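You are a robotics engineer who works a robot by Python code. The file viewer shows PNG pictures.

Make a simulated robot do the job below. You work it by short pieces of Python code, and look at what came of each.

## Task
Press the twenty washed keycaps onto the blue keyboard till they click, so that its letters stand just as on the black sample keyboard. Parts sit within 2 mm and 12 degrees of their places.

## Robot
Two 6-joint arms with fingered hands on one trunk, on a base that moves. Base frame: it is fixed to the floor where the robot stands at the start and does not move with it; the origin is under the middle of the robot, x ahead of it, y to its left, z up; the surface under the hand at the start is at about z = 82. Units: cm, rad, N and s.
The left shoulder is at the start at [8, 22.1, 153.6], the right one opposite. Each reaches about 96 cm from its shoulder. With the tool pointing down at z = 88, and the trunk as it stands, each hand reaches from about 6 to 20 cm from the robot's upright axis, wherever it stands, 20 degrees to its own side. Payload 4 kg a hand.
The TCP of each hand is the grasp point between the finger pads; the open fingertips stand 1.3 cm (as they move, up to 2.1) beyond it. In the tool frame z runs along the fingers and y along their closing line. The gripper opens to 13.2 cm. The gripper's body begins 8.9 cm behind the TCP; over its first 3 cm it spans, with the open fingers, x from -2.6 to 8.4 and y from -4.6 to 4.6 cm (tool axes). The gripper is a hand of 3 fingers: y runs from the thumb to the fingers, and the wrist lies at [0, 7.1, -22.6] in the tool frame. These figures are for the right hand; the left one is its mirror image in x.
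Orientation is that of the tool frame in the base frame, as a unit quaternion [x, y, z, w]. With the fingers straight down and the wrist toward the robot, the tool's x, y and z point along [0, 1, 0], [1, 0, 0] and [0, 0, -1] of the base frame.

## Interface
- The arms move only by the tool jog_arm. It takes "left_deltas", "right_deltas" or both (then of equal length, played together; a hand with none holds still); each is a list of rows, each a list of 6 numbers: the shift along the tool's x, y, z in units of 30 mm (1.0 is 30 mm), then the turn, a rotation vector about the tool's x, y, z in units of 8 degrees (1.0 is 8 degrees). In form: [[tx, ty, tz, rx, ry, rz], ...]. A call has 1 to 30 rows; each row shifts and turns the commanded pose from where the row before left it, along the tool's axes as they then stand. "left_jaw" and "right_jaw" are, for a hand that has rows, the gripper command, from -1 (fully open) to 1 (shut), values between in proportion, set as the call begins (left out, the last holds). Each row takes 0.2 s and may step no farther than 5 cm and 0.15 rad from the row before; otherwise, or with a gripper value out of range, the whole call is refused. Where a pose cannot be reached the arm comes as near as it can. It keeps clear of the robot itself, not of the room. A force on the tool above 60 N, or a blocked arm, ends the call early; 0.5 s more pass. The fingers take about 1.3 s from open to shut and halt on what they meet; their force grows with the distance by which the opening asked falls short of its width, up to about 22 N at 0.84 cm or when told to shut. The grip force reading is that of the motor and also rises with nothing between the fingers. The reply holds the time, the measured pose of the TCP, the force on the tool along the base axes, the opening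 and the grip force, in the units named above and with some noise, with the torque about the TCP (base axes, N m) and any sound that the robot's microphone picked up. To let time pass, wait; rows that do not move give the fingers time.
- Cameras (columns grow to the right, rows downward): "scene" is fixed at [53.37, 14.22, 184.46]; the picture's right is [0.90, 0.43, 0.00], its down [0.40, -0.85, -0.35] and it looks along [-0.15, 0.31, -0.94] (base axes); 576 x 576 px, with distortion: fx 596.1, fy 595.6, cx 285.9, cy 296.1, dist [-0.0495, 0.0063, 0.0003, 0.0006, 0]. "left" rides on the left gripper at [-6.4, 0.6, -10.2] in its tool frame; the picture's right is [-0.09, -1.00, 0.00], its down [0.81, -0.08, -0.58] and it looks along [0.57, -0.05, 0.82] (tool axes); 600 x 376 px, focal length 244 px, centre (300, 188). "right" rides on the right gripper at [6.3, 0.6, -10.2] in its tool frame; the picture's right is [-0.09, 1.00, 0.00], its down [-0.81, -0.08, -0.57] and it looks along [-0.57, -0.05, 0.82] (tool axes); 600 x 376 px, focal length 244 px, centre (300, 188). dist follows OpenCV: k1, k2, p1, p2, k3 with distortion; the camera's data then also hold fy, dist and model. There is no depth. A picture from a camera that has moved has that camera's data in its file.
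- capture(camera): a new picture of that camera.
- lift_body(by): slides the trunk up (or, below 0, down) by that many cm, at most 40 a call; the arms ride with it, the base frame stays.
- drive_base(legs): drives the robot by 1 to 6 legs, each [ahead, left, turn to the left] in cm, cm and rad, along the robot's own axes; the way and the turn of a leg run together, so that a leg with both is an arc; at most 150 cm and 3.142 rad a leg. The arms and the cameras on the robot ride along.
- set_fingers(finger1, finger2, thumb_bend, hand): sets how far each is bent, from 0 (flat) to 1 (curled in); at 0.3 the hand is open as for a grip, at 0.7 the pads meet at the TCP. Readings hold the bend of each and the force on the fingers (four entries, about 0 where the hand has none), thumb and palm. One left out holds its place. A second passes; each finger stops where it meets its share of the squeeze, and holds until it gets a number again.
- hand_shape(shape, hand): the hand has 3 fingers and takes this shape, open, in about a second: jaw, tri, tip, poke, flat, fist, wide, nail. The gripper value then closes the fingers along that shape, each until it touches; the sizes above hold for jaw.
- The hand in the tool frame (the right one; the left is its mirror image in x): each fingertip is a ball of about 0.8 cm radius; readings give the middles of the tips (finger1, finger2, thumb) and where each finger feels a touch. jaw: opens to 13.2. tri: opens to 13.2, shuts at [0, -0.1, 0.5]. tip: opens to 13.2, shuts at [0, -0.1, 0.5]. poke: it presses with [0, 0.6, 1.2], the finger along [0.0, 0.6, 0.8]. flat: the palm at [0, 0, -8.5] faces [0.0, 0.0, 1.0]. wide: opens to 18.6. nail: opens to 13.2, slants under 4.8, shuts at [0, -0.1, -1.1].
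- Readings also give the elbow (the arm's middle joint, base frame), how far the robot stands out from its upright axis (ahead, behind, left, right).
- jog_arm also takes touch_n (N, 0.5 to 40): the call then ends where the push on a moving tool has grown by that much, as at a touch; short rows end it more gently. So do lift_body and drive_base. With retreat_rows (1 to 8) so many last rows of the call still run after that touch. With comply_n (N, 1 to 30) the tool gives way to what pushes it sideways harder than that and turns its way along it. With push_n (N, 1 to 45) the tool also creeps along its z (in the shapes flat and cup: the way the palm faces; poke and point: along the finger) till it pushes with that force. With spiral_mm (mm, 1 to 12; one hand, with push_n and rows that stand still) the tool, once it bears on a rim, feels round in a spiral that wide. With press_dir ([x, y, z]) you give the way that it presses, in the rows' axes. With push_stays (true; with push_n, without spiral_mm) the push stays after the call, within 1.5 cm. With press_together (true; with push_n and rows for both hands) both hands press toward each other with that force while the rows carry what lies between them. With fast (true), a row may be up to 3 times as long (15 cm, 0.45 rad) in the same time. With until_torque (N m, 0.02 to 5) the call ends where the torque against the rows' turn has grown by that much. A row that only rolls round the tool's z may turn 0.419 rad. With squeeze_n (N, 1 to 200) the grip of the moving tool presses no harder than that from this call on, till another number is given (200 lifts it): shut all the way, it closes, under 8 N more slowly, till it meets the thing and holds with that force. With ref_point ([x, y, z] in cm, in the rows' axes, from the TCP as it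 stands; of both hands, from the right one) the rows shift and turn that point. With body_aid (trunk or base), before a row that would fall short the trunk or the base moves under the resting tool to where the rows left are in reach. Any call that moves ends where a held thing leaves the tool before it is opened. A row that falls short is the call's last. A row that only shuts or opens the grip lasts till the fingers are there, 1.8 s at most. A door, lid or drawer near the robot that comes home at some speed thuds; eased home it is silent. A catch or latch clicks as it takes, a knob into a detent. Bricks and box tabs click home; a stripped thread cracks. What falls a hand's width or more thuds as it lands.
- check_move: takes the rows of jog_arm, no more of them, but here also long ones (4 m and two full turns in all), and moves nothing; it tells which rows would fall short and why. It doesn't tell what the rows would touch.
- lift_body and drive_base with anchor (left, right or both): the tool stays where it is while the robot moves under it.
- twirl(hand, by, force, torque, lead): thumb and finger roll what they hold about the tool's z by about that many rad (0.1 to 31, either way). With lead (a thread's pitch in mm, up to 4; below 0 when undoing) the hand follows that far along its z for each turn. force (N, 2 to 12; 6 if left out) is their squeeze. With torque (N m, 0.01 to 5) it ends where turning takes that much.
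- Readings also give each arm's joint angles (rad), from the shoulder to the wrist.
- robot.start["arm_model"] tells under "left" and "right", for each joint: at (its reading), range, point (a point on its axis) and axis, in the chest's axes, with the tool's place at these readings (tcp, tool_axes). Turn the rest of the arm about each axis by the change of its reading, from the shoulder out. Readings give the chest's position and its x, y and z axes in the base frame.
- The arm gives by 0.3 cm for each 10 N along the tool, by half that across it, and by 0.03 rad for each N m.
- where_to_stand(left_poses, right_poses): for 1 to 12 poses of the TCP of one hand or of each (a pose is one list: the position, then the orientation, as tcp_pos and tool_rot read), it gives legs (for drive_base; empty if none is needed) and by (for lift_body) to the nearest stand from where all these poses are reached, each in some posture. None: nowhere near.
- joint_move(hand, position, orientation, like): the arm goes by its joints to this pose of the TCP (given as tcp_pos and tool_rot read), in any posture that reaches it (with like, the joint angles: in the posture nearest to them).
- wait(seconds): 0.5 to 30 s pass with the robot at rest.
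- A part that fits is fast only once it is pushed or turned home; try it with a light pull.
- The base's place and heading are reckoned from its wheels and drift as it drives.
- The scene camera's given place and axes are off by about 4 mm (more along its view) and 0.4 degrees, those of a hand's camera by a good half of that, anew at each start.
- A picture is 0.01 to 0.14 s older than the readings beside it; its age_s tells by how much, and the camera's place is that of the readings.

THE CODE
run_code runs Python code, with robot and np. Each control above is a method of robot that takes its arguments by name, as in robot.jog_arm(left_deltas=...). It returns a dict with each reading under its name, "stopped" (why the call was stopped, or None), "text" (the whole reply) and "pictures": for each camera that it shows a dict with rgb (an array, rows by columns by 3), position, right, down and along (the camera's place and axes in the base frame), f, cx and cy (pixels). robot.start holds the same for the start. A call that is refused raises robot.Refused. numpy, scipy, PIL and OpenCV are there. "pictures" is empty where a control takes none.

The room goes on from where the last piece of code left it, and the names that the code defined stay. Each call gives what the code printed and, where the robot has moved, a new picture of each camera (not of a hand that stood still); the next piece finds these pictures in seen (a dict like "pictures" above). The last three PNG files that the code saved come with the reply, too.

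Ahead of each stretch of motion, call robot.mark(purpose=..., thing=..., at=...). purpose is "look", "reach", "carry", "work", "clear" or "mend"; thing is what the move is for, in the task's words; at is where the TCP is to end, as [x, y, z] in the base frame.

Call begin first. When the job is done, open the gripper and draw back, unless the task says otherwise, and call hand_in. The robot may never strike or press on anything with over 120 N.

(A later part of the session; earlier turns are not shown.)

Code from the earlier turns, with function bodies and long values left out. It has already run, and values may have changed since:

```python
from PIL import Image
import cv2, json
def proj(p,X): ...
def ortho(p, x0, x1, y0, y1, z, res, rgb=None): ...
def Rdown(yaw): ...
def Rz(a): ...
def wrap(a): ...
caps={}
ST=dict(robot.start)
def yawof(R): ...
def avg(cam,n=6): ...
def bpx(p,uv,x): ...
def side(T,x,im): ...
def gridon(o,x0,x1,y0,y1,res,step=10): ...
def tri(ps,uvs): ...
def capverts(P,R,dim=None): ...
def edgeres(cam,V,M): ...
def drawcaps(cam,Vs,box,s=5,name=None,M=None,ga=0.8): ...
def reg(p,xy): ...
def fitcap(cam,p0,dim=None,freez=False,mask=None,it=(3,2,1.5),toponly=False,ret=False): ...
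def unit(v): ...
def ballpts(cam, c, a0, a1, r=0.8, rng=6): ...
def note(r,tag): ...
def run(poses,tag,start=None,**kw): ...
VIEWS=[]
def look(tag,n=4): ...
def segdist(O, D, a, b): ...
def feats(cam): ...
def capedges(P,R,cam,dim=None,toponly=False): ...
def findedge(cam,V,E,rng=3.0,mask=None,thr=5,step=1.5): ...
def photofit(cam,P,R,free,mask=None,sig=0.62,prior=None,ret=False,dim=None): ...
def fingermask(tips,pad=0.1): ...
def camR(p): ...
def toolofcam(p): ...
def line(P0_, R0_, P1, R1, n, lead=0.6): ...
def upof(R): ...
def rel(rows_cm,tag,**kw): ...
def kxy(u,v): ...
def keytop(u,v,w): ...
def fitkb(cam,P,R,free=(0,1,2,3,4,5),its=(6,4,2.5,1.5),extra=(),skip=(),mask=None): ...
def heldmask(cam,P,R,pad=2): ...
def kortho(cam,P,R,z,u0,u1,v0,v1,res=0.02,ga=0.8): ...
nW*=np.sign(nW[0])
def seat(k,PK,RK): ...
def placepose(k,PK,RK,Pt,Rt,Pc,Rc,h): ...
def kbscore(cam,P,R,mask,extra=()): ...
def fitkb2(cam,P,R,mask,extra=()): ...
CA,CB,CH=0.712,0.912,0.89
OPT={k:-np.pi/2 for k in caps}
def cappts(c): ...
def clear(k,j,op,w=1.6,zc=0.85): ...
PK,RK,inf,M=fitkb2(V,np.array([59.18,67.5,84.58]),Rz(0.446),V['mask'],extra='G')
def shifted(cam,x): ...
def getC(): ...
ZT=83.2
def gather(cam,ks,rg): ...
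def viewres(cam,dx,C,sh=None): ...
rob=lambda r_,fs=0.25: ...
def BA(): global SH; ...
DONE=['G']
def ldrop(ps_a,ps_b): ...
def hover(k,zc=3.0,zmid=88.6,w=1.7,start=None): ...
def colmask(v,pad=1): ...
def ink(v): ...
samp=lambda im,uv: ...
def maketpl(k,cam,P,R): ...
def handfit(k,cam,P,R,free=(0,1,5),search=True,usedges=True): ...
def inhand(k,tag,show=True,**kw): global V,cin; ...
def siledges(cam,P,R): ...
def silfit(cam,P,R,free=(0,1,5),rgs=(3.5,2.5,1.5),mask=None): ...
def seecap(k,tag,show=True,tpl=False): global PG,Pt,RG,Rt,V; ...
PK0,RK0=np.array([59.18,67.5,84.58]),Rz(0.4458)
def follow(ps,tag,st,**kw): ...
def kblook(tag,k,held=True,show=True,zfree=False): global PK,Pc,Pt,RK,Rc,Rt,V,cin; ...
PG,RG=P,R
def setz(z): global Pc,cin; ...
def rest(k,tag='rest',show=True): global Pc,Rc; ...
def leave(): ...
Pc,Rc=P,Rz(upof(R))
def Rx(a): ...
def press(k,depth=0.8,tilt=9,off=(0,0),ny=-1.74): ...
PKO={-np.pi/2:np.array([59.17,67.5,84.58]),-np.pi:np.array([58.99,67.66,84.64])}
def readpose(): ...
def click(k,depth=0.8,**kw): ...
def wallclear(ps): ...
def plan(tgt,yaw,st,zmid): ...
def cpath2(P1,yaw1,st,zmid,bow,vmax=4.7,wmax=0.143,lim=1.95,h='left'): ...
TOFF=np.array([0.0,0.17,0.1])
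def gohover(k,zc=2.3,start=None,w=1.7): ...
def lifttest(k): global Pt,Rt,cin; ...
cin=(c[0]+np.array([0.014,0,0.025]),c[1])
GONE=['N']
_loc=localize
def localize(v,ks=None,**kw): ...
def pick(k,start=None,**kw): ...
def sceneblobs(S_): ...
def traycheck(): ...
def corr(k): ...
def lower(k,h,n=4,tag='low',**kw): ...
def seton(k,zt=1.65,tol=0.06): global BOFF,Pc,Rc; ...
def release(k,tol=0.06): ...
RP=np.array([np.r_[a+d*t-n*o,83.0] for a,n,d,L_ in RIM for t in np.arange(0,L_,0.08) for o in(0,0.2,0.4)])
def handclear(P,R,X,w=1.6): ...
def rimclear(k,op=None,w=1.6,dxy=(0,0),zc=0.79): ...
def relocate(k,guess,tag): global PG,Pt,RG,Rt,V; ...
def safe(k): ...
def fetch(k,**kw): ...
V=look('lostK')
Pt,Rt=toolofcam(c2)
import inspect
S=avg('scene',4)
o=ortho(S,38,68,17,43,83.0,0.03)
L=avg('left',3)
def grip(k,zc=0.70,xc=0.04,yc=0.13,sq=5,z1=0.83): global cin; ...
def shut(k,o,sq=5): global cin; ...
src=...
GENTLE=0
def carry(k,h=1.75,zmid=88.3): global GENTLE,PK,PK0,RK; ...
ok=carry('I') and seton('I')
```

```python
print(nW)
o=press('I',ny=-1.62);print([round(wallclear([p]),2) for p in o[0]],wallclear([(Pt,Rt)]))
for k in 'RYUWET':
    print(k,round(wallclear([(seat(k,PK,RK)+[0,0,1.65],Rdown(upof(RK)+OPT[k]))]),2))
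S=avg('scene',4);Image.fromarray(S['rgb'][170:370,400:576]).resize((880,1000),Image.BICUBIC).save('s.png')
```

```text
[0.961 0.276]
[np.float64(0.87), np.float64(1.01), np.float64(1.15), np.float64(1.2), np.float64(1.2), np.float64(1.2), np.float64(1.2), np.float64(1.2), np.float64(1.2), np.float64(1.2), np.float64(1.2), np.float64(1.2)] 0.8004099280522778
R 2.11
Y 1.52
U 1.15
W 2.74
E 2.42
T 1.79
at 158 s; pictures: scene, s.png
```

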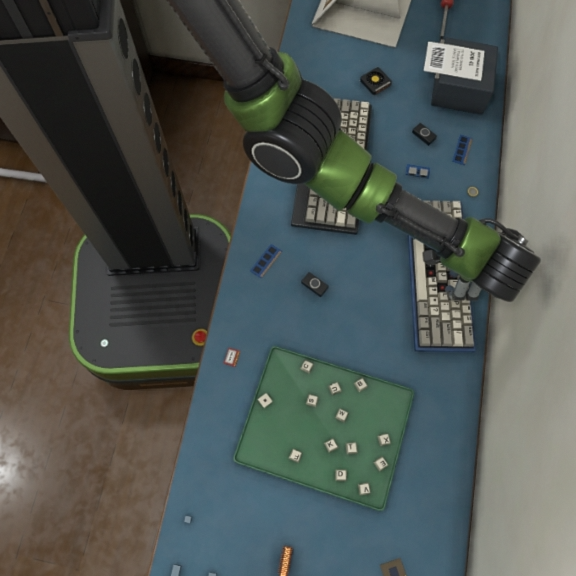

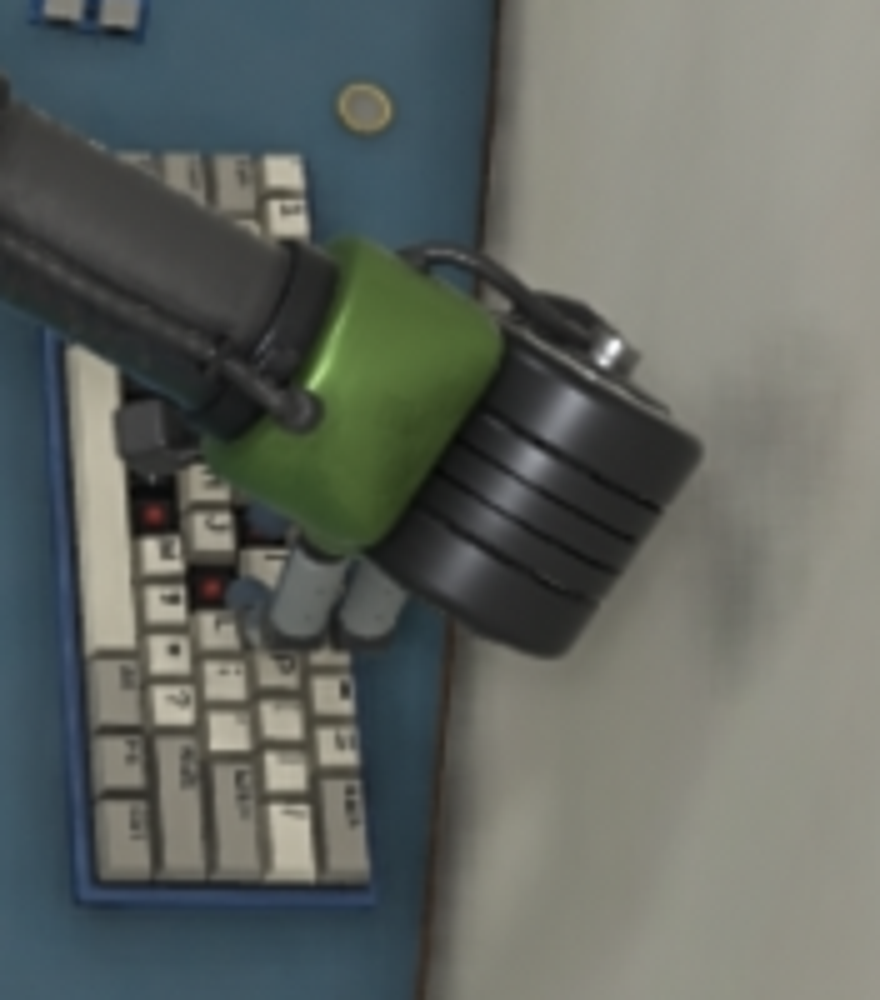

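```python
ok=click('I') and fetch('W');print(ok,DONE)
```

```text
t 161.0 stop None pos [63.75, 62.6, 86.97] yaw -62.8 F [-0.2, 0.3, 0.7] open 1.66 grip 0.0 ff [0.0, 0.1, 0.0, 0.0, 0.0, 0.0]
   heard snap
tray 13 blobs; off: []
W pick clearance 1.38
rows 13 bow 0 tilt 0.28 step 3.52 0.135 margin 0.05 wall 1.1
t 164.6 stop None pos [54.84, 33.63, 85.49] yaw -1.1 F [0.5, -0.3, 0.1] open 1.53 grip 0.0 ff [0.1, 0.0, 0.0, 0.0, 0.0, 0.0]
hoverW dx [-0.28  -0.244 -0.058  0.001 -0.001  0.001] 565 0.19 | cap-map [ 0.028 -0.007] 0.4 | in tool [0.165 0.227 2.343] yaw 0.7 {'ne': 76, 'e': 0.16, 'b': -0.08}
t 165.8 stop None pos [54.98, 33.93, 83.97] yaw -0.3 F [0.6, -0.6, 0.1] open 1.53 grip 0.1 ff [0.0, 0.0, 0.1, 0.0, 0.0, 0.0]
downW dx [-0.253 -0.13  -0.116  0.003 -0.001 -0.001] 640 0.2 | cap-map [ 0.022 -0.007] 0.4 | in tool [-0.03   0.099  0.833] yaw -0.3 {'ncc': 0.97, 'ne': 99, 'e': 0.21}
t 166.5 stop None pos [54.82, 33.96, 83.98] yaw -0.3 F [-0.3, 0.5, 0.6] open 0.78 grip 3.5 ff [2.7, 1.8, 0.0, 0.0, 4.4, 0.1]
    tips [[-1.2, 1.31, 0.55], [1.24, 1.2, 0.46], [0.03, -1.32, 0.41]] touch [[-0.94, 0.76, 0.84], [0.6, 0.89, 0.74], [-0.01, -0.62, 0.59]] 
gripW dx [-0.224 -0.14  -0.027  0.003 -0.003 -0.001] 631 0.19 | cap-map [0.016 0.002] -2.8 | in tool [-0.03   0.113  0.74 ] yaw -3.5 {'ncc': 0.95, 'ne': 56, 'e': 0.17}
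rows 16 bow 0 tilt 0.29 step 4.09 0.130 margin 0.04 wall 2.3
t 170.2 stop None pos [58.19, 74.26, 86.79] yaw -61.1 F [-0.9, -0.1, -1.2] open 0.8 grip 5.0 ff [3.0, 2.1, 0.0, 0.0, 4.6, 0.0]
overW kb [59.274 67.452 84.635] 0.448 [-0.002 -0.002  1.   ] {'n': 862, 'med': 0.174, 'bias': -0.14} | tool to seat [0.05  0.062 2.291] axis [-0.004 -0.008 -1.   ]
   cap in tool [-0.062  0.185  0.741] moved [-0.032  0.072  0.001] | to seat [-0.005 -0.132  1.552] yaw -3.7 {'ncc': 0.96, 'ne': 45, 'e': 0.26}
   6dof [-0.102  0.197  0.65 ] [ 0.032  0.088 -0.996] yaw -5.4 {'ncc': 0.97, 'ne': 54, 'e': 0.11}
t 171.2 stop None pos [58.17, 74.28, 86.17] yaw -58.2 F [0.5, -0.5, -0.4] open 0.8 grip 5.2 ff [2.8, 2.1, 0.1, 0.0, 4.5, 0.1]
lowW kb [59.217 67.541 84.665] 0.4475 [-0.001 -0.001  1.   ] {'n': 769, 'med': 0.173, 'bias': -0.11} | tool to seat [0.122 0.212 1.672] axis [ 0.002  0.005 -1.   ]
   cap in tool [-0.099  0.182  0.68 ] moved [-0.002 -0.005  0.   ] | to seat [0.045 0.023 0.991] yaw -1.8 {'ncc': 0.96, 'ne': 51, 'e': 0.12}
t 172.2 stop None pos [58.17, 74.28, 86.17] yaw -58.2 F [-0.4, 0.0, -0.1] open 1.36 grip 0.1 ff [0.0, 0.0, 0.0, 0.0, 0.0, 0.0]
    tips [[-1.25, 1.68, 0.63], [1.21, 1.49, 0.44], [-0.01, -1.6, 0.38]] touch None 
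restW kb [59.213 67.529 84.662] 0.4474 [-0.001 -0.001  1.   ] {'n': 771, 'med': 0.176, 'bias': -0.12} | tool to seat [0.132 0.22  1.665] axis [ 0.001  0.005 -1.   ]
   rests at [-0.053 -0.047  0.17 ] yaw 1.3 {'ncc': 0.97, 'ne': 73, 'e': 0.11} height if centred 0.05 | tilt fit [-0.045 -0.045  0.17 ] [0.021 0.012 1.   ] {'ncc': 0.97, 'ne': 78, 'e': 0.14}
True ['G', 'J', 'H', 'M', 'Y', 'R', 'I']
at 172 s; pictures: scene, left, grip.png, rel.png, l.png
```

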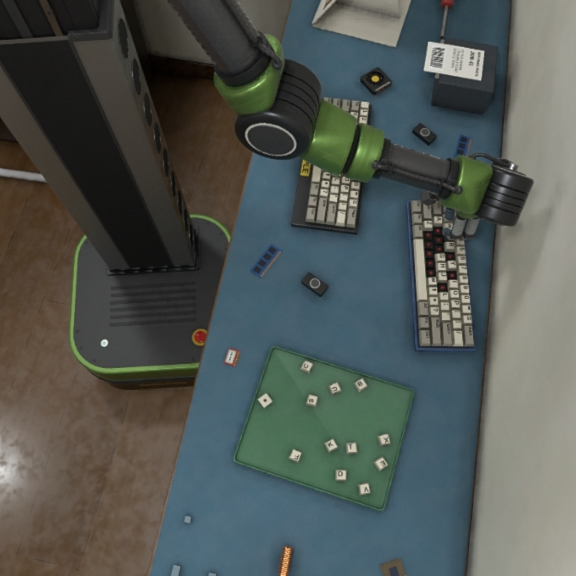

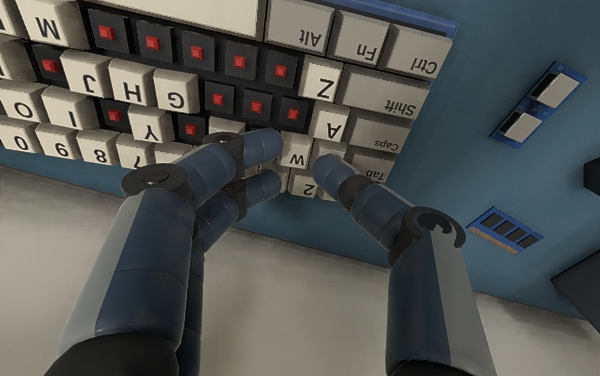

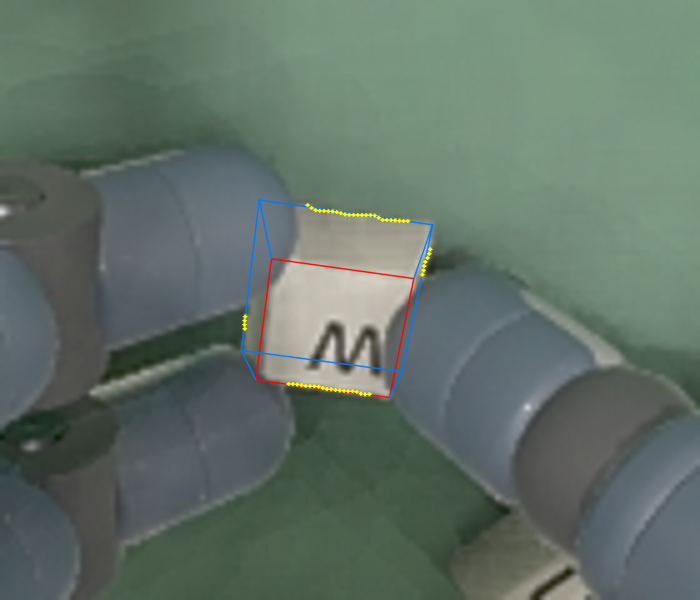

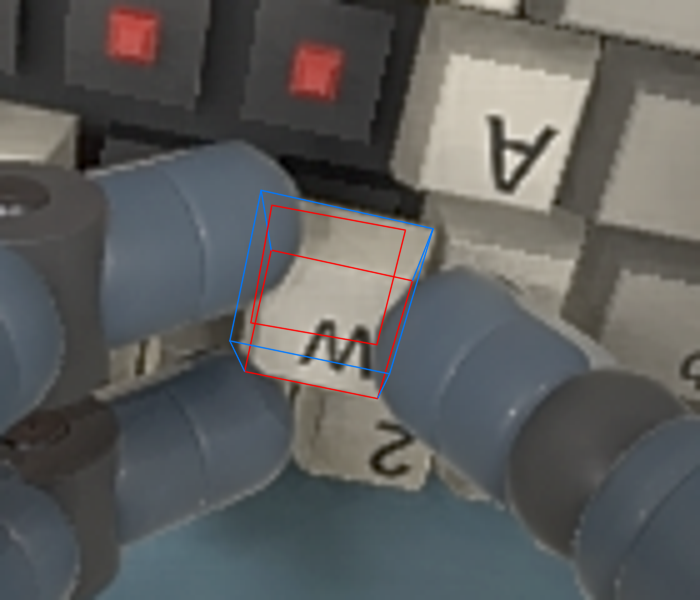

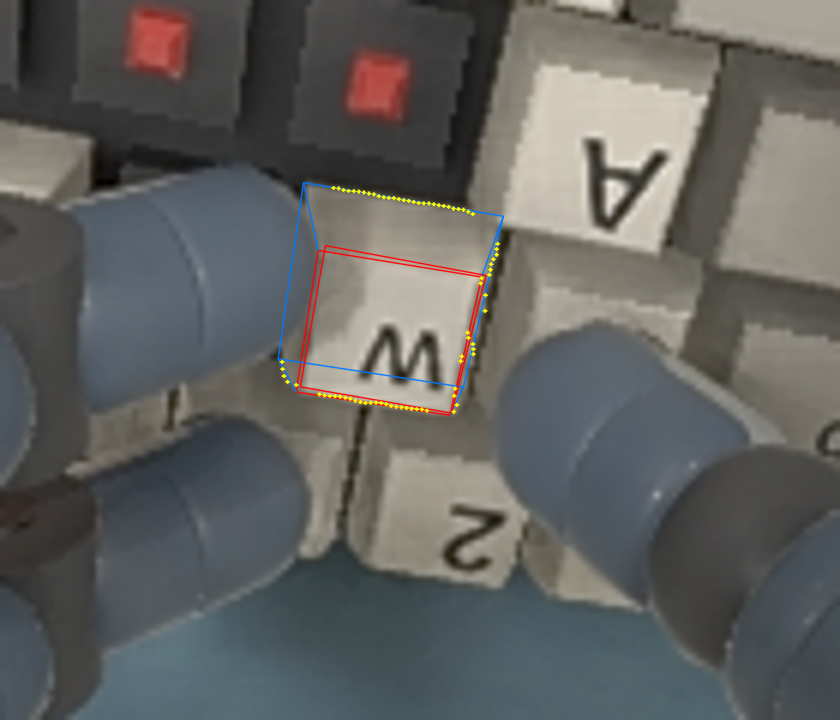

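```python
ok=click('W') and fetch('S');print(ok,DONE)
```

```text
t 175.4 stop None pos [58.95, 72.91, 86.66] yaw -57.8 F [-0.4, -0.2, 0.2] open 1.52 grip 0.0 ff [0.1, 0.0, 0.1, 0.0, 0.0, 0.0]
   heard snap
tray 12 blobs; off: []
S pick clearance 0.83
rows 23 bow 0 tilt 0.31 step 2.14 0.141 margin 0.06 wall 2.5
t 180.5 stop None pos [49.23, 33.74, 85.66] yaw 99.8 F [0.3, -0.5, -0.1] open 1.53 grip 0.0 ff [0.0, 0.0, 0.0, 0.1, 0.1, 0.1]
hoverS dx [-0.106 -0.243 -0.009 -0.002  0.001  0.   ] 265 0.16 | cap-map [0.028 0.09 ] 0.0 | in tool [-0.172  0.155  2.485] yaw 0.2 {'ne': 75, 'e': 0.09, 'b': 0.08}
t 181.7 stop None pos [49.47, 33.77, 84.03] yaw 100.2 F [-0.7, 0.5, -0.1] open 1.53 grip 0.1 ff [0.1, 0.1, 0.1, 0.0, 0.0, 0.1]
downS dx [-0.114 -0.22  -0.141 -0.001 -0.     0.002] 283 0.17 | cap-map [0.038 0.074] 0.0 | in tool [0.076 0.173 0.788] yaw -0.2 {'ncc': 0.98, 'ne': 97, 'e': 0.27}
t 182.4 stop None pos [49.45, 33.76, 84.06] yaw 100.2 F [0.3, 0.4, 0.7] open 0.85 grip 3.5 ff [1.9, 1.6, 0.0, 0.0, 3.7, 0.0]
    tips [[-1.21, 1.21, 0.57], [1.21, 1.31, 0.49], [-0.02, -1.49, 0.38]] touch [[-0.69, 0.9, 0.83], [0.79, 0.79, 0.83], [-0.03, -0.75, 0.56]] 
gripS dx [-0.112 -0.281  0.029 -0.001  0.     0.002] 278 0.19 | cap-map [-0.04   0.019] 0.7 | in tool [0.115 0.076 0.731] yaw 0.3 {'ncc': 0.98, 'ne': 57, 'e': 0.31}
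rows 26 bow 0 tilt 0.31 step 2.02 0.137 margin 0.06 wall 4.5
t 188.2 stop None pos [56.47, 72.69, 86.71] yaw -65.0 F [0.4, -0.5, -0.6] open 0.55 grip 4.8 ff [0.8, 3.7, 0.0, 0.1, 3.8, 0.1]
overS kb [59.233 67.471 84.632] 0.4476 [-0.001 -0.001  1.   ] {'n': 838, 'med': 0.158, 'bias': -0.11} | tool to seat [-0.351 -0.02   2.226] axis [-0.001 -0.01  -1.   ]
   cap in tool [0.033 0.231 0.732] moved [-0.082  0.156  0.001] | to seat [-0.321 -0.259  1.496] yaw 2.1 {'ncc': 0.97, 'ne': 36, 'e': 0.15}
   6dof [0.064 0.243 0.794] [-0.037  0.101 -0.994] yaw 6.5 {'ncc': 0.98, 'ne': 40, 'e': 0.09}
check the grip
False ['G', 'J', 'H', 'M', 'Y', 'R', 'I', 'W']
at 188 s; pictures: scene, left, hove.png, grip.png
```

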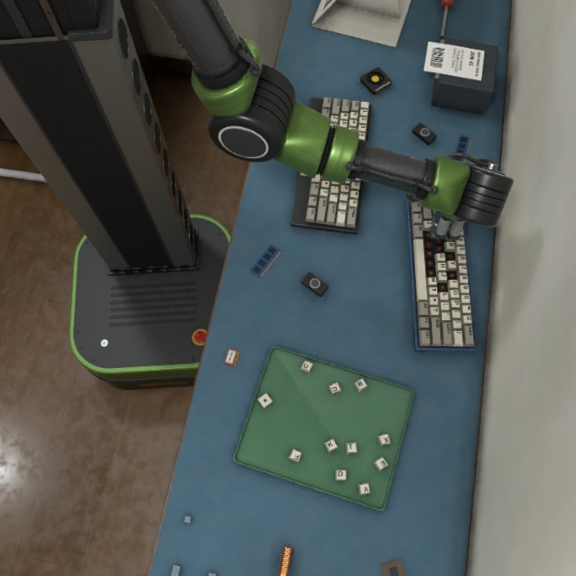

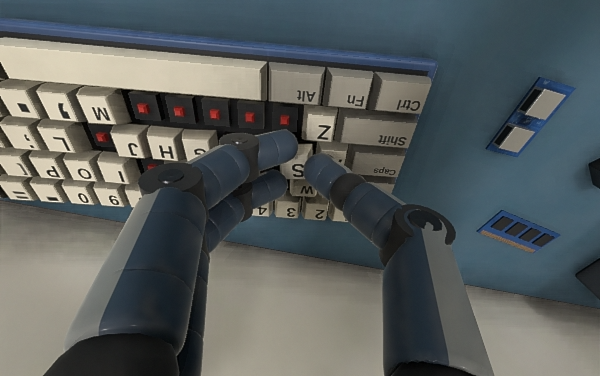

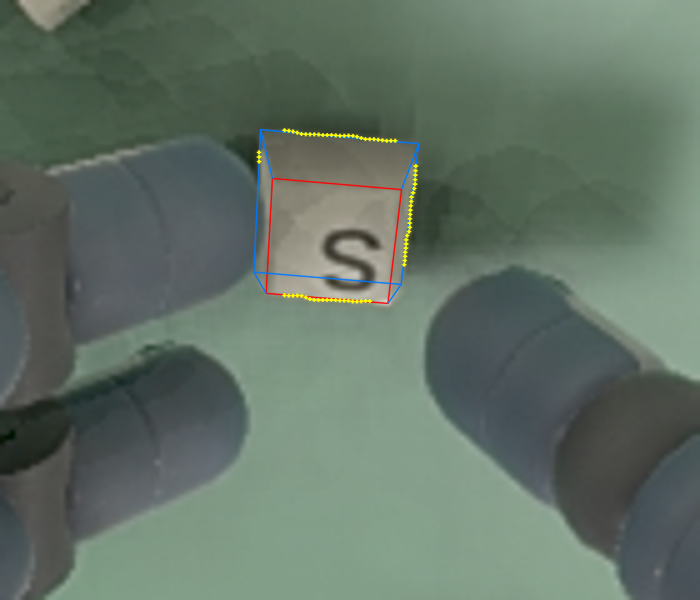

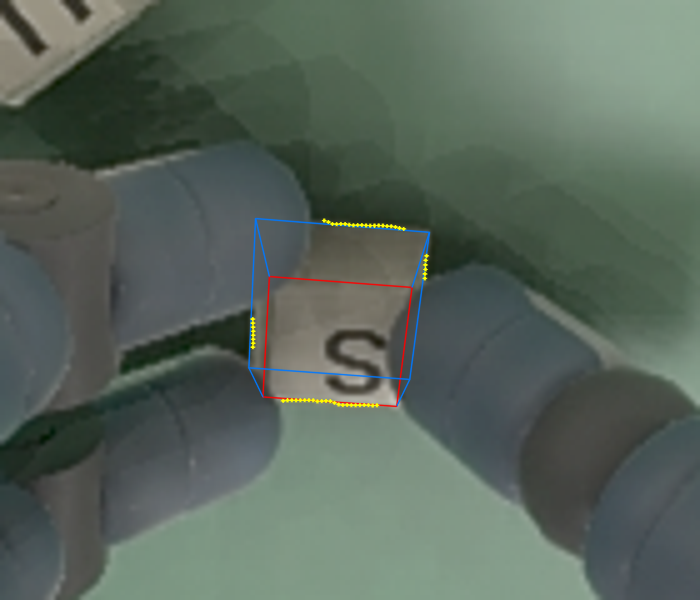

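```python
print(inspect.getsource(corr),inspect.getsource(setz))
kblook('over2S','S',show=True)
P,R,inf,M=handfit('S',V,Pc,Rc,free=(0,1,2,3,4,5));print(Rt.T@(P-Pt),Rt.T@R[:,2],'yaw %.1f'%np.degrees(wrap(upof(R)+OPT['S']-yawof(Rt))),inf,ST['left_fingertips'],ST['left_touch'])
drawcaps(V,[capverts(P,R)],(240,110,360,210),8,'g.png',M,ga=0.6)
```

```text
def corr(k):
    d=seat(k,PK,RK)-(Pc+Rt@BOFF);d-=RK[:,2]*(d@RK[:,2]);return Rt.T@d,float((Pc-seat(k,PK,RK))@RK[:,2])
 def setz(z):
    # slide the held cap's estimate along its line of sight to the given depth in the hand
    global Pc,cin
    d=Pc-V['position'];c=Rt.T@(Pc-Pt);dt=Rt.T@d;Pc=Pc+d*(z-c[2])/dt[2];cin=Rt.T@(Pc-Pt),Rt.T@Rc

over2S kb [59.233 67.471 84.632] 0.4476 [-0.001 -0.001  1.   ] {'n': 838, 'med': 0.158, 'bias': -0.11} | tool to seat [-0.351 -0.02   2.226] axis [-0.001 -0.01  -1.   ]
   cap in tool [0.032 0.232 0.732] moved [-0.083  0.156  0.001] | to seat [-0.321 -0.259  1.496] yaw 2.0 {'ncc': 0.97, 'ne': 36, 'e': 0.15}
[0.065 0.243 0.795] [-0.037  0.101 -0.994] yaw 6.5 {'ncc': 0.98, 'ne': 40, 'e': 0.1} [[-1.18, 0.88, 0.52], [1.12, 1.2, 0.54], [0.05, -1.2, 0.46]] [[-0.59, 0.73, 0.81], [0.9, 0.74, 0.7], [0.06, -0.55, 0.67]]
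at 188 s; pictures: l.png, g.png
```

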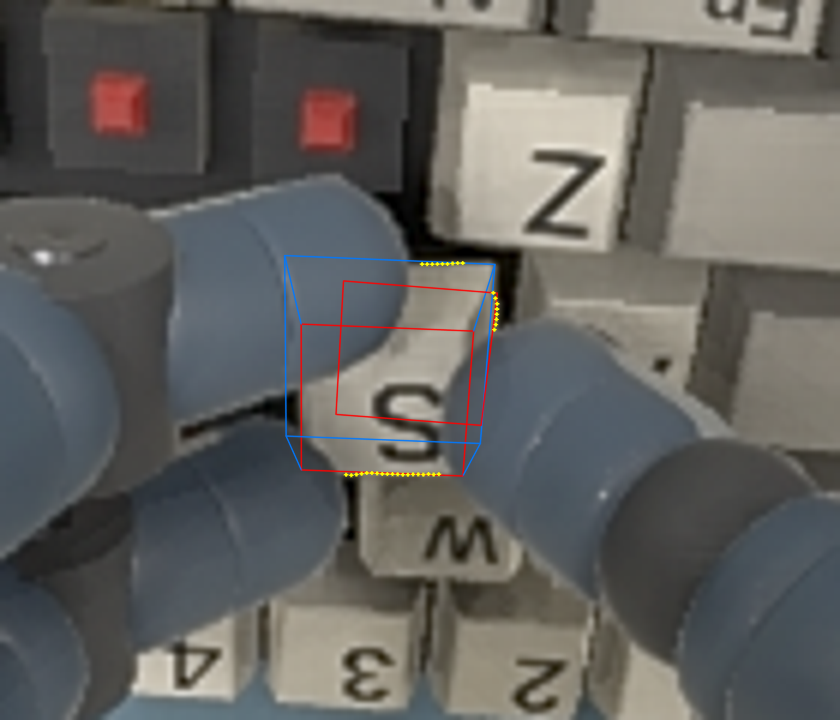

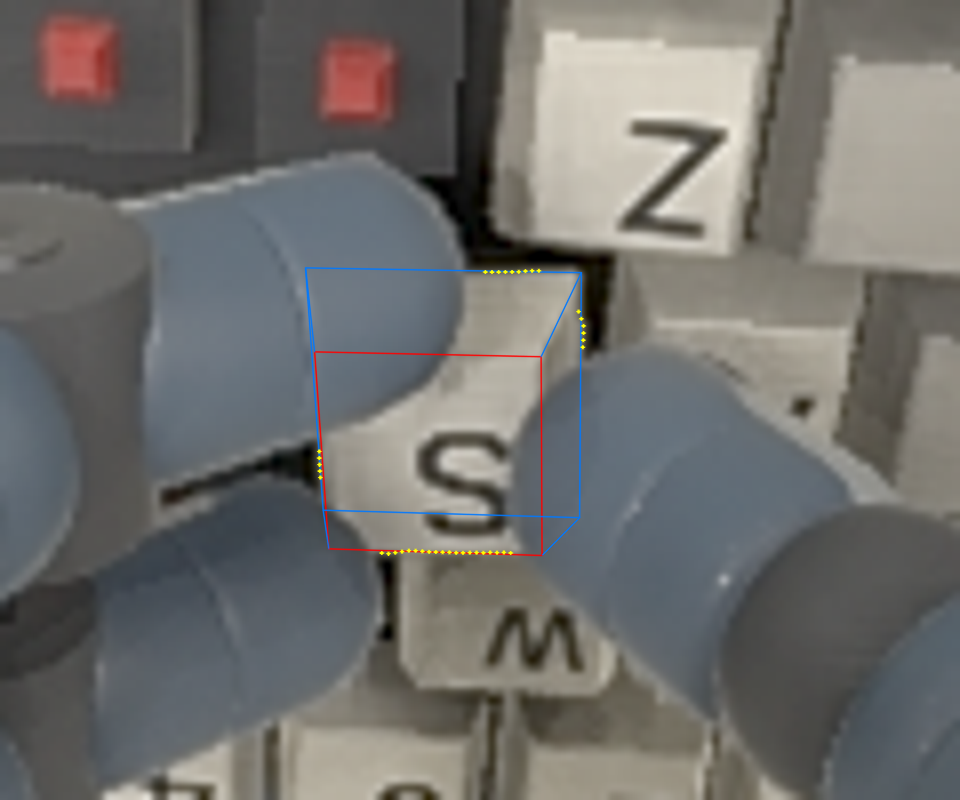

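```python
setz(0.82)
robot.mark(purpose='carry',thing='keycap S',at=[float(x) for x in seat('S',PK,RK)+[0,0,1.65]])
ok=seton('S');print(ok)
```

```text
overS kb [59.233 67.471 84.632] 0.4476 [-0.001 -0.001  1.   ] {'n': 839, 'med': 0.157, 'bias': -0.11} | tool to seat [-0.351 -0.02   2.226] axis [-0.001 -0.01  -1.   ]
   cap in tool [0.088 0.232 0.82 ] moved [0.005 0.002 0.   ] | to seat [-0.266 -0.261  1.408] yaw 2.8 {'ncc': 0.97, 'ne': 36, 'e': 0.18}
   6dof [0.065 0.243 0.795] [-0.037  0.102 -0.994] yaw 6.5 {'ncc': 0.98, 'ne': 40, 'e': 0.09}
t 189.4 stop None pos [56.69, 73.08, 86.3] yaw -68.4 F [-0.1, -0.4, 0.3] open 0.54 grip 5.5 ff [0.6, 4.0, 0.1, 0.0, 4.6, 0.0]
lowS kb [59.229 67.532 84.626] 0.4473 [ 0.    -0.002  1.   ] {'n': 840, 'med': 0.178, 'bias': -0.13} | tool to seat [-0.002  0.213  1.652] axis [-0.002 -0.003 -1.   ]
   cap in tool [0.05  0.218 0.76 ] moved [-0.003 -0.016 -0.   ] | to seat [ 0.031 -0.01   0.893] yaw 0.5 {'ncc': 0.97, 'ne': 37, 'e': 0.22}
t 190.4 stop None pos [56.67, 73.08, 86.29] yaw -68.3 F [0.6, -0.8, -0.2] open 1.58 grip 0.0 ff [0.0, 0.0, 0.1, 0.0, 0.0, 0.0]
    tips [[-1.12, 1.46, 0.54], [1.28, 1.57, 0.54], [-0.02, -1.73, 0.48]] touch None 
restS kb [59.222 67.533 84.616] 0.4468 [ 0.    -0.002  1.   ] {'n': 841, 'med': 0.18, 'bias': -0.12} | tool to seat [-0.029  0.213  1.647] axis [-0.002 -0.002 -1.   ]
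   rests at [-0.028 -0.046  0.17 ] yaw -0.4 {'ncc': 0.98, 'ne': 73, 'e': 0.12} height if centred 0.12 | tilt fit [-0.029 -0.05   0.17 ] [ 0.001 -0.01   1.   ] {'ncc': 0.98, 'ne': 74, 'e': 0.1}
True
at 190 s; pictures: scene, left, rel.png, l.png
```

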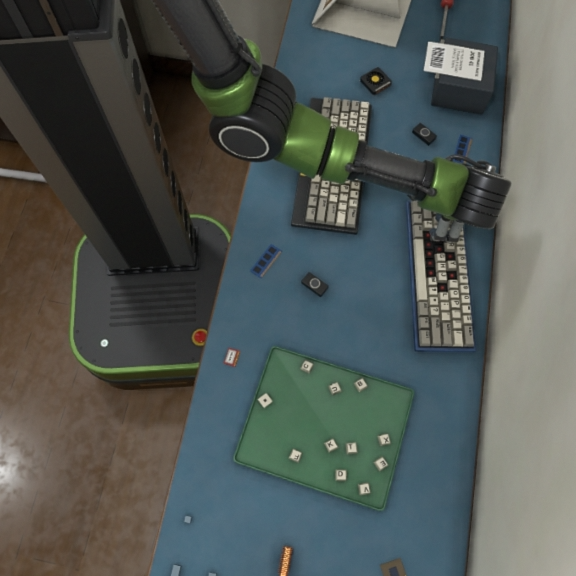

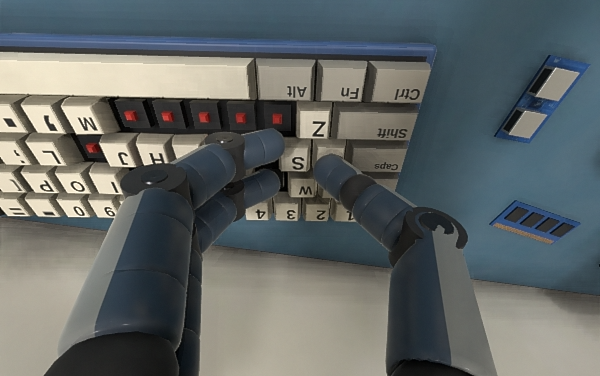

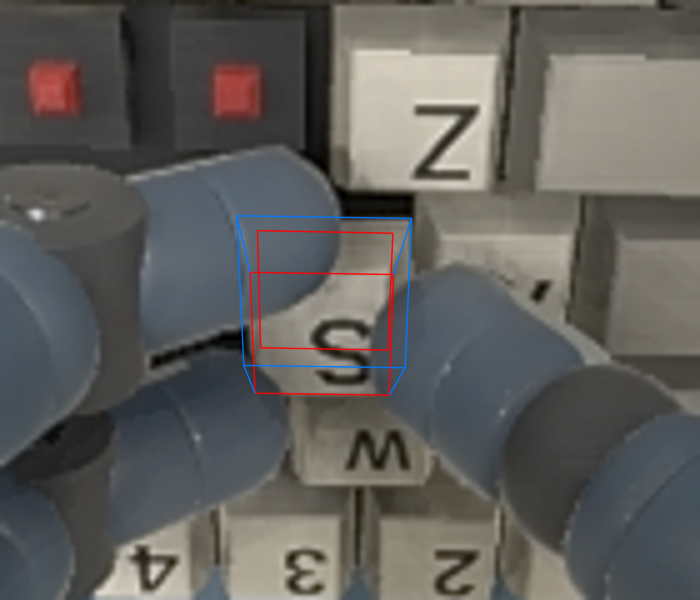

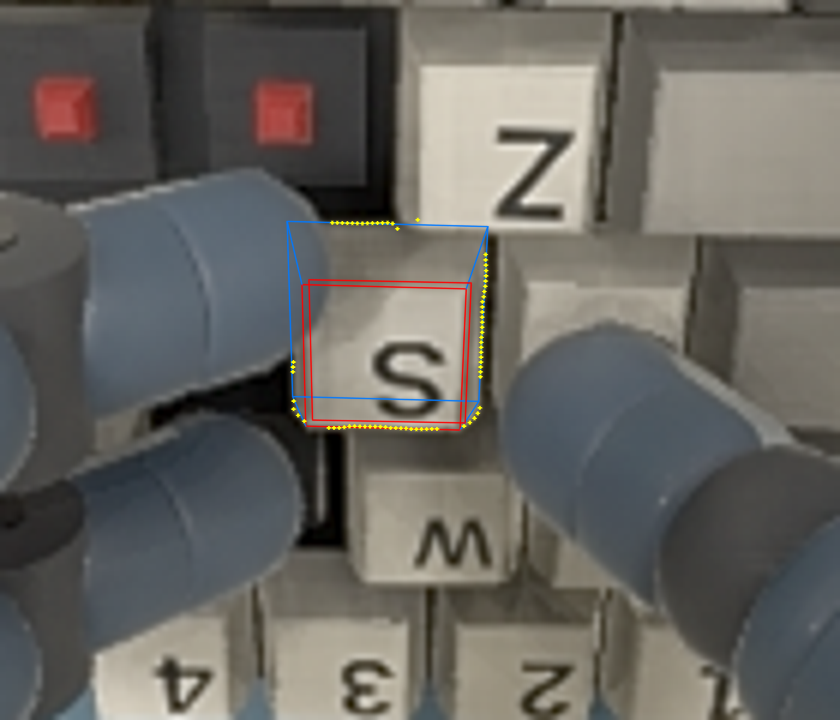

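```python
grip.__defaults__=(0.70,0.0,0.13,5,0.83)
ok=click('S') and fetch('F');print(ok,DONE)
```

```text
t 193.5 stop None pos [57.29, 71.57, 86.85] yaw -68.4 F [0.3, -1.2, -0.6] open 1.62 grip 0.0 ff [0.1, 0.1, 0.0, 0.1, 0.0, 0.0]
   heard snap
tray 11 blobs; off: []
F pick clearance 1.92
rows 17 bow 0 tilt 0.00 step 3.41 0.136 margin 0.44 wall 5.3
t 197.5 stop None pos [50.86, 24.46, 85.43] yaw -177.0 F [-0.1, -1.0, 0.4] open 1.7 grip 0.0 ff [0.1, 0.1, 0.0, 0.0, 0.0, 0.0]
hoverF dx [ 0.043 -0.09  -0.123 -0.002 -0.001 -0.003] 417 0.22 | cap-map [-0.029  0.045] -0.1 | in tool [ 0.212 -0.025  2.35 ] yaw -0.0 {'ne': 87, 'e': 0.14, 'b': 0.01}
t 198.6 stop None pos [51.02, 24.23, 84.17] yaw -177.4 F [-0.2, 0.0, 0.1] open 1.7 grip 0.2 ff [0.0, 0.0, 0.1, 0.0, 0.1, 0.0]
downF dx [ 0.064 -0.179 -0.12  -0.002 -0.004 -0.003] 351 0.21 | cap-map [-0.05  0.06] 0.5 | in tool [-0.068  0.166  0.902] yaw 1.1 {'ncc': 0.97, 'ne': 98, 'e': 0.2}
t 199.6 stop None pos [50.96, 24.2, 83.91] yaw -177.6 F [1.2, -0.4, 1.3] open 1.05 grip 5.1 ff [2.2, 2.0, 0.1, 0.0, 4.2, 0.0]
    tips [[-1.3, 1.32, 0.54], [1.14, 1.14, 0.5], [0.07, -1.24, 0.29]] touch [[-0.86, 0.78, 0.71], [0.73, 0.92, 0.65], [0.04, -0.64, 0.63]] 
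gripF dx [ 0.011 -0.093  0.042 -0.002 -0.002 -0.002] 350 0.22 | cap-map [-0.158  0.062] -1.0 | in tool [0.006 0.141 0.741] yaw -0.5 {'ncc': 0.89, 'ne': 55, 'e': 0.27}
rows 19 bow 0 tilt 0.00 step 3.11 0.135 margin 0.34 wall 3.8
t 203.8 stop None pos [58.26, 69.29, 87.33] yaw -63.8 F [0.3, 0.0, 0.9] open 0.76 grip 5.7 ff [2.5, 2.1, 0.1, 0.0, 4.3, 0.0]
overF kb [59.28  67.533 84.543] 0.4484 [ 0.    -0.001  1.   ] {'n': 1008, 'med': 0.152, 'bias': -0.09} | tool to seat [-0.142  0.007  2.802] axis [ 0.008 -0.001 -1.   ]
   cap in tool [-0.09   0.143  0.74 ] moved [-0.096  0.002 -0.001] | to seat [-0.224 -0.137  2.061] yaw -4.9 {'ncc': 0.95, 'ne': 52, 'e': 0.17}
   6dof [-0.142  0.143  0.636] [ 0.027 -0.022 -0.999] yaw -6.0 {'ncc': 0.96, 'ne': 53, 'e': 0.08}
t 205.0 stop None pos [58.39, 69.65, 86.04] yaw -58.7 F [-0.3, 0.0, -1.6] open 0.76 grip 5.5 ff [2.4, 2.2, 0.0, 0.1, 4.3, 0.0]
lowF kb [59.234 67.466 84.645] 0.4463 [-0.001  0.     1.   ] {'n': 1011, 'med': 0.161, 'bias': -0.11} | tool to seat [0.102 0.166 1.565] axis [ 0.003  0.002 -1.   ]
   cap in tool [-0.119  0.149  0.681] moved [0.004 0.004 0.   ] | to seat [0.    0.007 0.883] yaw 0.8 {'ncc': 0.96, 'ne': 51, 'e': 0.13}
t 205.9 stop None pos [58.39, 69.66, 86.06] yaw -58.7 F [0.1, -0.4, 0.7] open 1.37 grip 0.0 ff [0.4, 0.0, 0.0, 0.1, 0.0, 0.1]
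    tips [[-1.19, 1.6, 0.57], [1.18, 1.5, 0.62], [0.04, -1.56, 0.53]] touch [[-0.75, 1.47, 1.41], None, None] 
restF kb [59.245 67.466 84.638] 0.4461 [-0.001  0.001  1.   ] {'n': 1009, 'med': 0.166, 'bias': -0.1} | tool to seat [0.105 0.182 1.585] axis [ 0.004  0.002 -1.   ]
   rests at [-0.015 -0.016  0.17 ] yaw 1.4 {'ncc': 0.97, 'ne': 69, 'e': 0.08} height if centred 0.14 | tilt fit [-0.017 -0.022  0.17 ] [-0.005 -0.004  1.   ] {'ncc': 0.97, 'ne': 83, 'e': 0.09}
True ['G', 'J', 'H', 'M', 'Y', 'R', 'I', 'W', 'S']
at 206 s; pictures: scene, left, grip.png, rel.png, l.png
```

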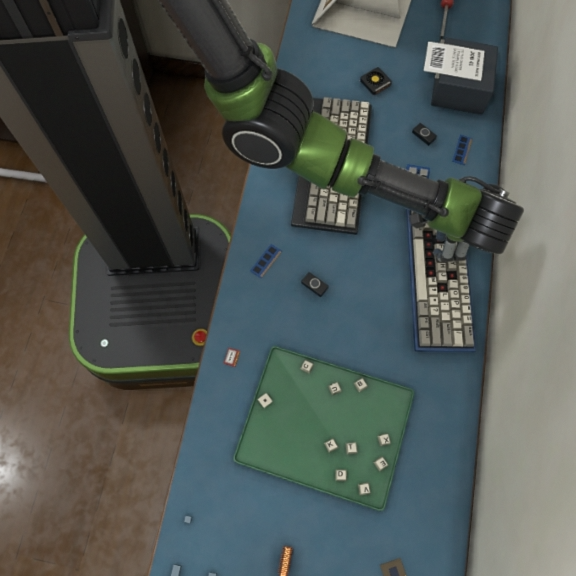

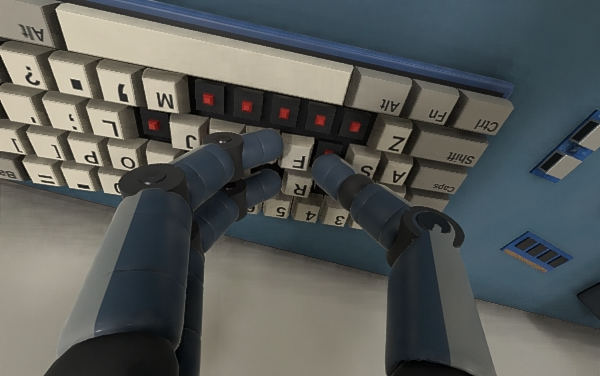

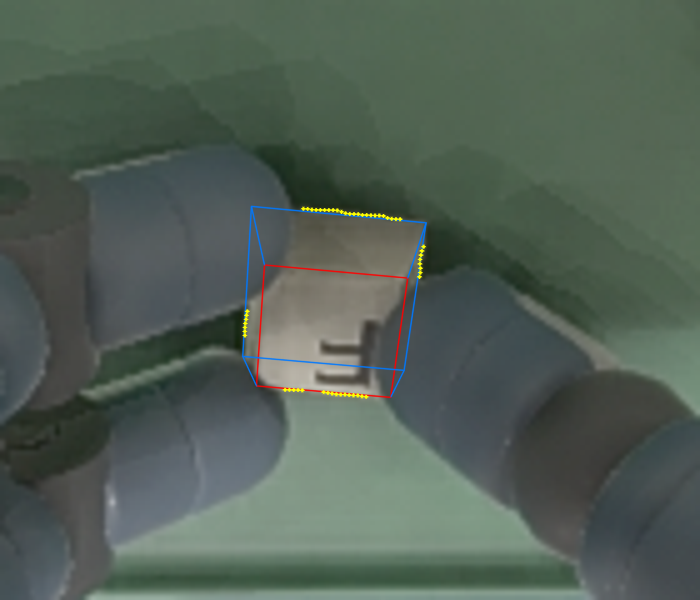

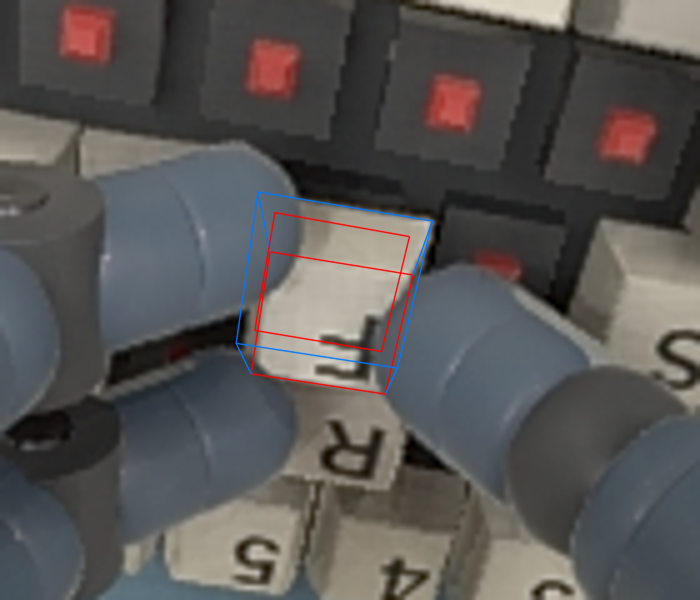

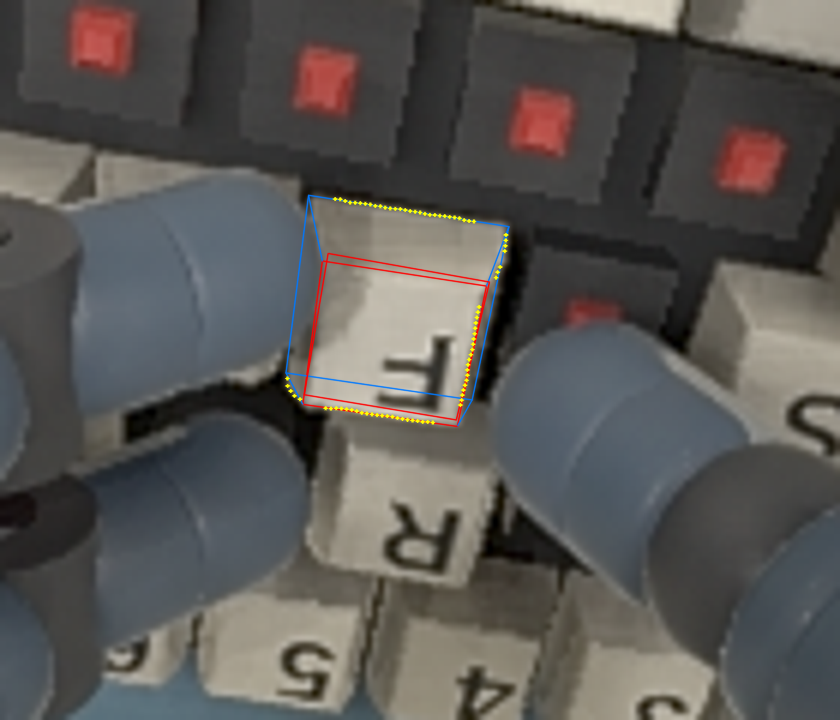

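```python
grip.__defaults__=(0.70,0.03,0.13,5,0.83)
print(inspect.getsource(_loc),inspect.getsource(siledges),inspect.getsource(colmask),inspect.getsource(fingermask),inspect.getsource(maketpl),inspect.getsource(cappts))
print([v['tag'] for v in VIEWS[-30:]]);print(RP.shape,RP[np.linalg.norm(RP[:,:2]-[41,29],axis=1)<2.5][::3])
```

```text
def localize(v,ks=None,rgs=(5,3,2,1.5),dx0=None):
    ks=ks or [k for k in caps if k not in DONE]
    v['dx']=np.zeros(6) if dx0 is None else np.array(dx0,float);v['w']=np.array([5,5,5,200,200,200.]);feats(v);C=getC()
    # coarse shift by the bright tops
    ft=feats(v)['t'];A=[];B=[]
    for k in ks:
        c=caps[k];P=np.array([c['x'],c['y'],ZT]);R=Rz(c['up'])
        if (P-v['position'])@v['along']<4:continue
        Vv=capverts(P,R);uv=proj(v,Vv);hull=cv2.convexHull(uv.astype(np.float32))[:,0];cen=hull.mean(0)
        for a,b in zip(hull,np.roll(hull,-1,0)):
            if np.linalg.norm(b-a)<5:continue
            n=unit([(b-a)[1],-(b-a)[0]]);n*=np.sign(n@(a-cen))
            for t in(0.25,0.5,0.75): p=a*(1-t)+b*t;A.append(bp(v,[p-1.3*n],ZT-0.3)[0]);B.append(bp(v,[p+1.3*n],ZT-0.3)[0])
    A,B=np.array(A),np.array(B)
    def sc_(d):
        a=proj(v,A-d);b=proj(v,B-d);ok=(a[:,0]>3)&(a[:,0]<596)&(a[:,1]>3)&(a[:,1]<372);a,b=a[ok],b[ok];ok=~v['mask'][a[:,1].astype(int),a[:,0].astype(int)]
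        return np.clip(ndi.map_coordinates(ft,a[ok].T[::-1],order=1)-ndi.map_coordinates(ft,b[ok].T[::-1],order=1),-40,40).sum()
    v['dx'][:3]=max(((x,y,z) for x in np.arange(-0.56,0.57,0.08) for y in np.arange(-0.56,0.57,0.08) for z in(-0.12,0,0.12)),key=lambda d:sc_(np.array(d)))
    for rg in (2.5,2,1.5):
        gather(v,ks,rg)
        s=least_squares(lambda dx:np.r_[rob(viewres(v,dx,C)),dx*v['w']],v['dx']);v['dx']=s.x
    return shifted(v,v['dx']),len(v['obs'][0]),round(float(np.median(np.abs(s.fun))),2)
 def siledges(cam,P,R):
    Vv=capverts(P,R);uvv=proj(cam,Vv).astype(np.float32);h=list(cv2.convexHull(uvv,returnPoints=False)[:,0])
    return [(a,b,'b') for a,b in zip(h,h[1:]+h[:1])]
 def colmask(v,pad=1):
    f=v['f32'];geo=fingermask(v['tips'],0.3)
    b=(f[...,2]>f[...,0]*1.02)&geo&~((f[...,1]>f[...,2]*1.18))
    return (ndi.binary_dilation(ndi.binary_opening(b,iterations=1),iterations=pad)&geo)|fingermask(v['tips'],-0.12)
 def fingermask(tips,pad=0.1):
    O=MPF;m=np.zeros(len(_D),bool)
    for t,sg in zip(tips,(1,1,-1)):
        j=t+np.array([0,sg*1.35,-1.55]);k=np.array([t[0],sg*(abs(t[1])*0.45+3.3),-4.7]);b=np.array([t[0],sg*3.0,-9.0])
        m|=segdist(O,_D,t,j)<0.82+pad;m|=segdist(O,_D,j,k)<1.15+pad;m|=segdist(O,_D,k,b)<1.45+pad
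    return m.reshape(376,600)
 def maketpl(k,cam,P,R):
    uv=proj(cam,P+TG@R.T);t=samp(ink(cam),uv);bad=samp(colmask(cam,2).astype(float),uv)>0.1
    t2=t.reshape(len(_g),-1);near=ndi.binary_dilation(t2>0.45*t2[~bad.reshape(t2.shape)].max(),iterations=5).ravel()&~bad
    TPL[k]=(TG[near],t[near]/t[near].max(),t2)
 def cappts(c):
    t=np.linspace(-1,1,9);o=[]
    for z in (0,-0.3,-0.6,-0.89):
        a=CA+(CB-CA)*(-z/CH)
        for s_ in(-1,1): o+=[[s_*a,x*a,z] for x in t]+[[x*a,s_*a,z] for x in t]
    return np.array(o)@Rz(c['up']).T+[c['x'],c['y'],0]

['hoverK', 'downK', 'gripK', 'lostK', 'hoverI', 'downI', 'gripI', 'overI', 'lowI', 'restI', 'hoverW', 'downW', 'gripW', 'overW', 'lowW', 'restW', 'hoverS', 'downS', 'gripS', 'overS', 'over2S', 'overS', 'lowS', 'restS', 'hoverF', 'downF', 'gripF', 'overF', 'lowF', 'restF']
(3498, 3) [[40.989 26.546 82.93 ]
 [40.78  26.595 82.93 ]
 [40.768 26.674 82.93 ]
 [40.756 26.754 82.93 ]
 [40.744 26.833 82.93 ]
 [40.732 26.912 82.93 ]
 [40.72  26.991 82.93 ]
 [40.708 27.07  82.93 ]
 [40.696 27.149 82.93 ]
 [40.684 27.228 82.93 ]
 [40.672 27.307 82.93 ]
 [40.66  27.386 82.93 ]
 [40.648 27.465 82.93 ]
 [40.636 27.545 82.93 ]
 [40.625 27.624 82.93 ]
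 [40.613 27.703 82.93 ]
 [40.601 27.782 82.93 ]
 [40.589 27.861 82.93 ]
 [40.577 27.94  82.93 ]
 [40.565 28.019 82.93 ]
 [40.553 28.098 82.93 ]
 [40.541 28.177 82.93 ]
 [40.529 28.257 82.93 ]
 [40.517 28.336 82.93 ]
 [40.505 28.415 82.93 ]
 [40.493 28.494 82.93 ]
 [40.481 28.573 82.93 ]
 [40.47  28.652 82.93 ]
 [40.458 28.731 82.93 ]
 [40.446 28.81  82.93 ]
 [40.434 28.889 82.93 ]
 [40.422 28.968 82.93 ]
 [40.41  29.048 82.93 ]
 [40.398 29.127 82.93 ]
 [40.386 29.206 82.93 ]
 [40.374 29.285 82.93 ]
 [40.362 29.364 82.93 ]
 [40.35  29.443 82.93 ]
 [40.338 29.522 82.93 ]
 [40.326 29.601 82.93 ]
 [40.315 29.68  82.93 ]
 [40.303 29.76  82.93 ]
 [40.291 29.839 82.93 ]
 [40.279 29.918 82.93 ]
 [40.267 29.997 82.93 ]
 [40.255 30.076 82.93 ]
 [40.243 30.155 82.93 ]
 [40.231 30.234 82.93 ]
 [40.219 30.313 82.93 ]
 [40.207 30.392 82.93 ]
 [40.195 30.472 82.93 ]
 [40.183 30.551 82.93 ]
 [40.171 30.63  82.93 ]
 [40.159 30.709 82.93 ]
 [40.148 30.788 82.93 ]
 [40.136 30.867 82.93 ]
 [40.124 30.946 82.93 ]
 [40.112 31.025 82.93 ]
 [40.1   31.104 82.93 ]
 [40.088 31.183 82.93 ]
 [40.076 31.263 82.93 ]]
at 206 s; pictures: none, as the robot has not moved
```

```python
ZF=ZT-CH;ims=[]
for tag in ('hoverS','gripS'):
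    v=[v for v in VIEWS if v['tag']==tag][-1];c2=shifted(v,v['dx'])
    P,R,inf,M=silfit(c2,np.array([42.15,30.0,ZF]),Rz(np.radians(65))@Rx(np.pi),rgs=(5,3.5,2.5,1.5))
    print(tag,P,np.degrees(upof(R)),np.degrees(np.arctan2(R[1,0],R[0,0])),inf);u=proj(c2,[P])[0].astype(int);print(u)
    x0,y0=max(u[0]-60,0),max(u[1]-55,0);im=drawcaps(c2,[capverts(P,R)],(x0,y0,x0+120,y0+100),5,None,M,ga=0.7)
    for q in proj(c2,RP[np.linalg.norm(RP[:,:2]-[41,29.5],axis=1)<4]): cv2.circle(im,tuple(int(round(a)) for a in (q-[x0,y0]+0.5)*5-0.5),1,(255,0,255),-1)
    ims.append(im)
PN,RN=P,R
Image.fromarray(np.hstack(ims)).save('n.png')
```

```text
hoverS [42.09  29.986 82.31 ] 64.36216187373854 64.36216187373854 {'ne': 57, 'e': 0.14, 'b': -0.08}
[319 235]
gripS [42.038 29.972 82.31 ] 63.17002661530366 63.17002661530366 {'ne': 60, 'e': 0.16, 'b': -0.3}
[319 255]
at 206 s; pictures: n.png
```

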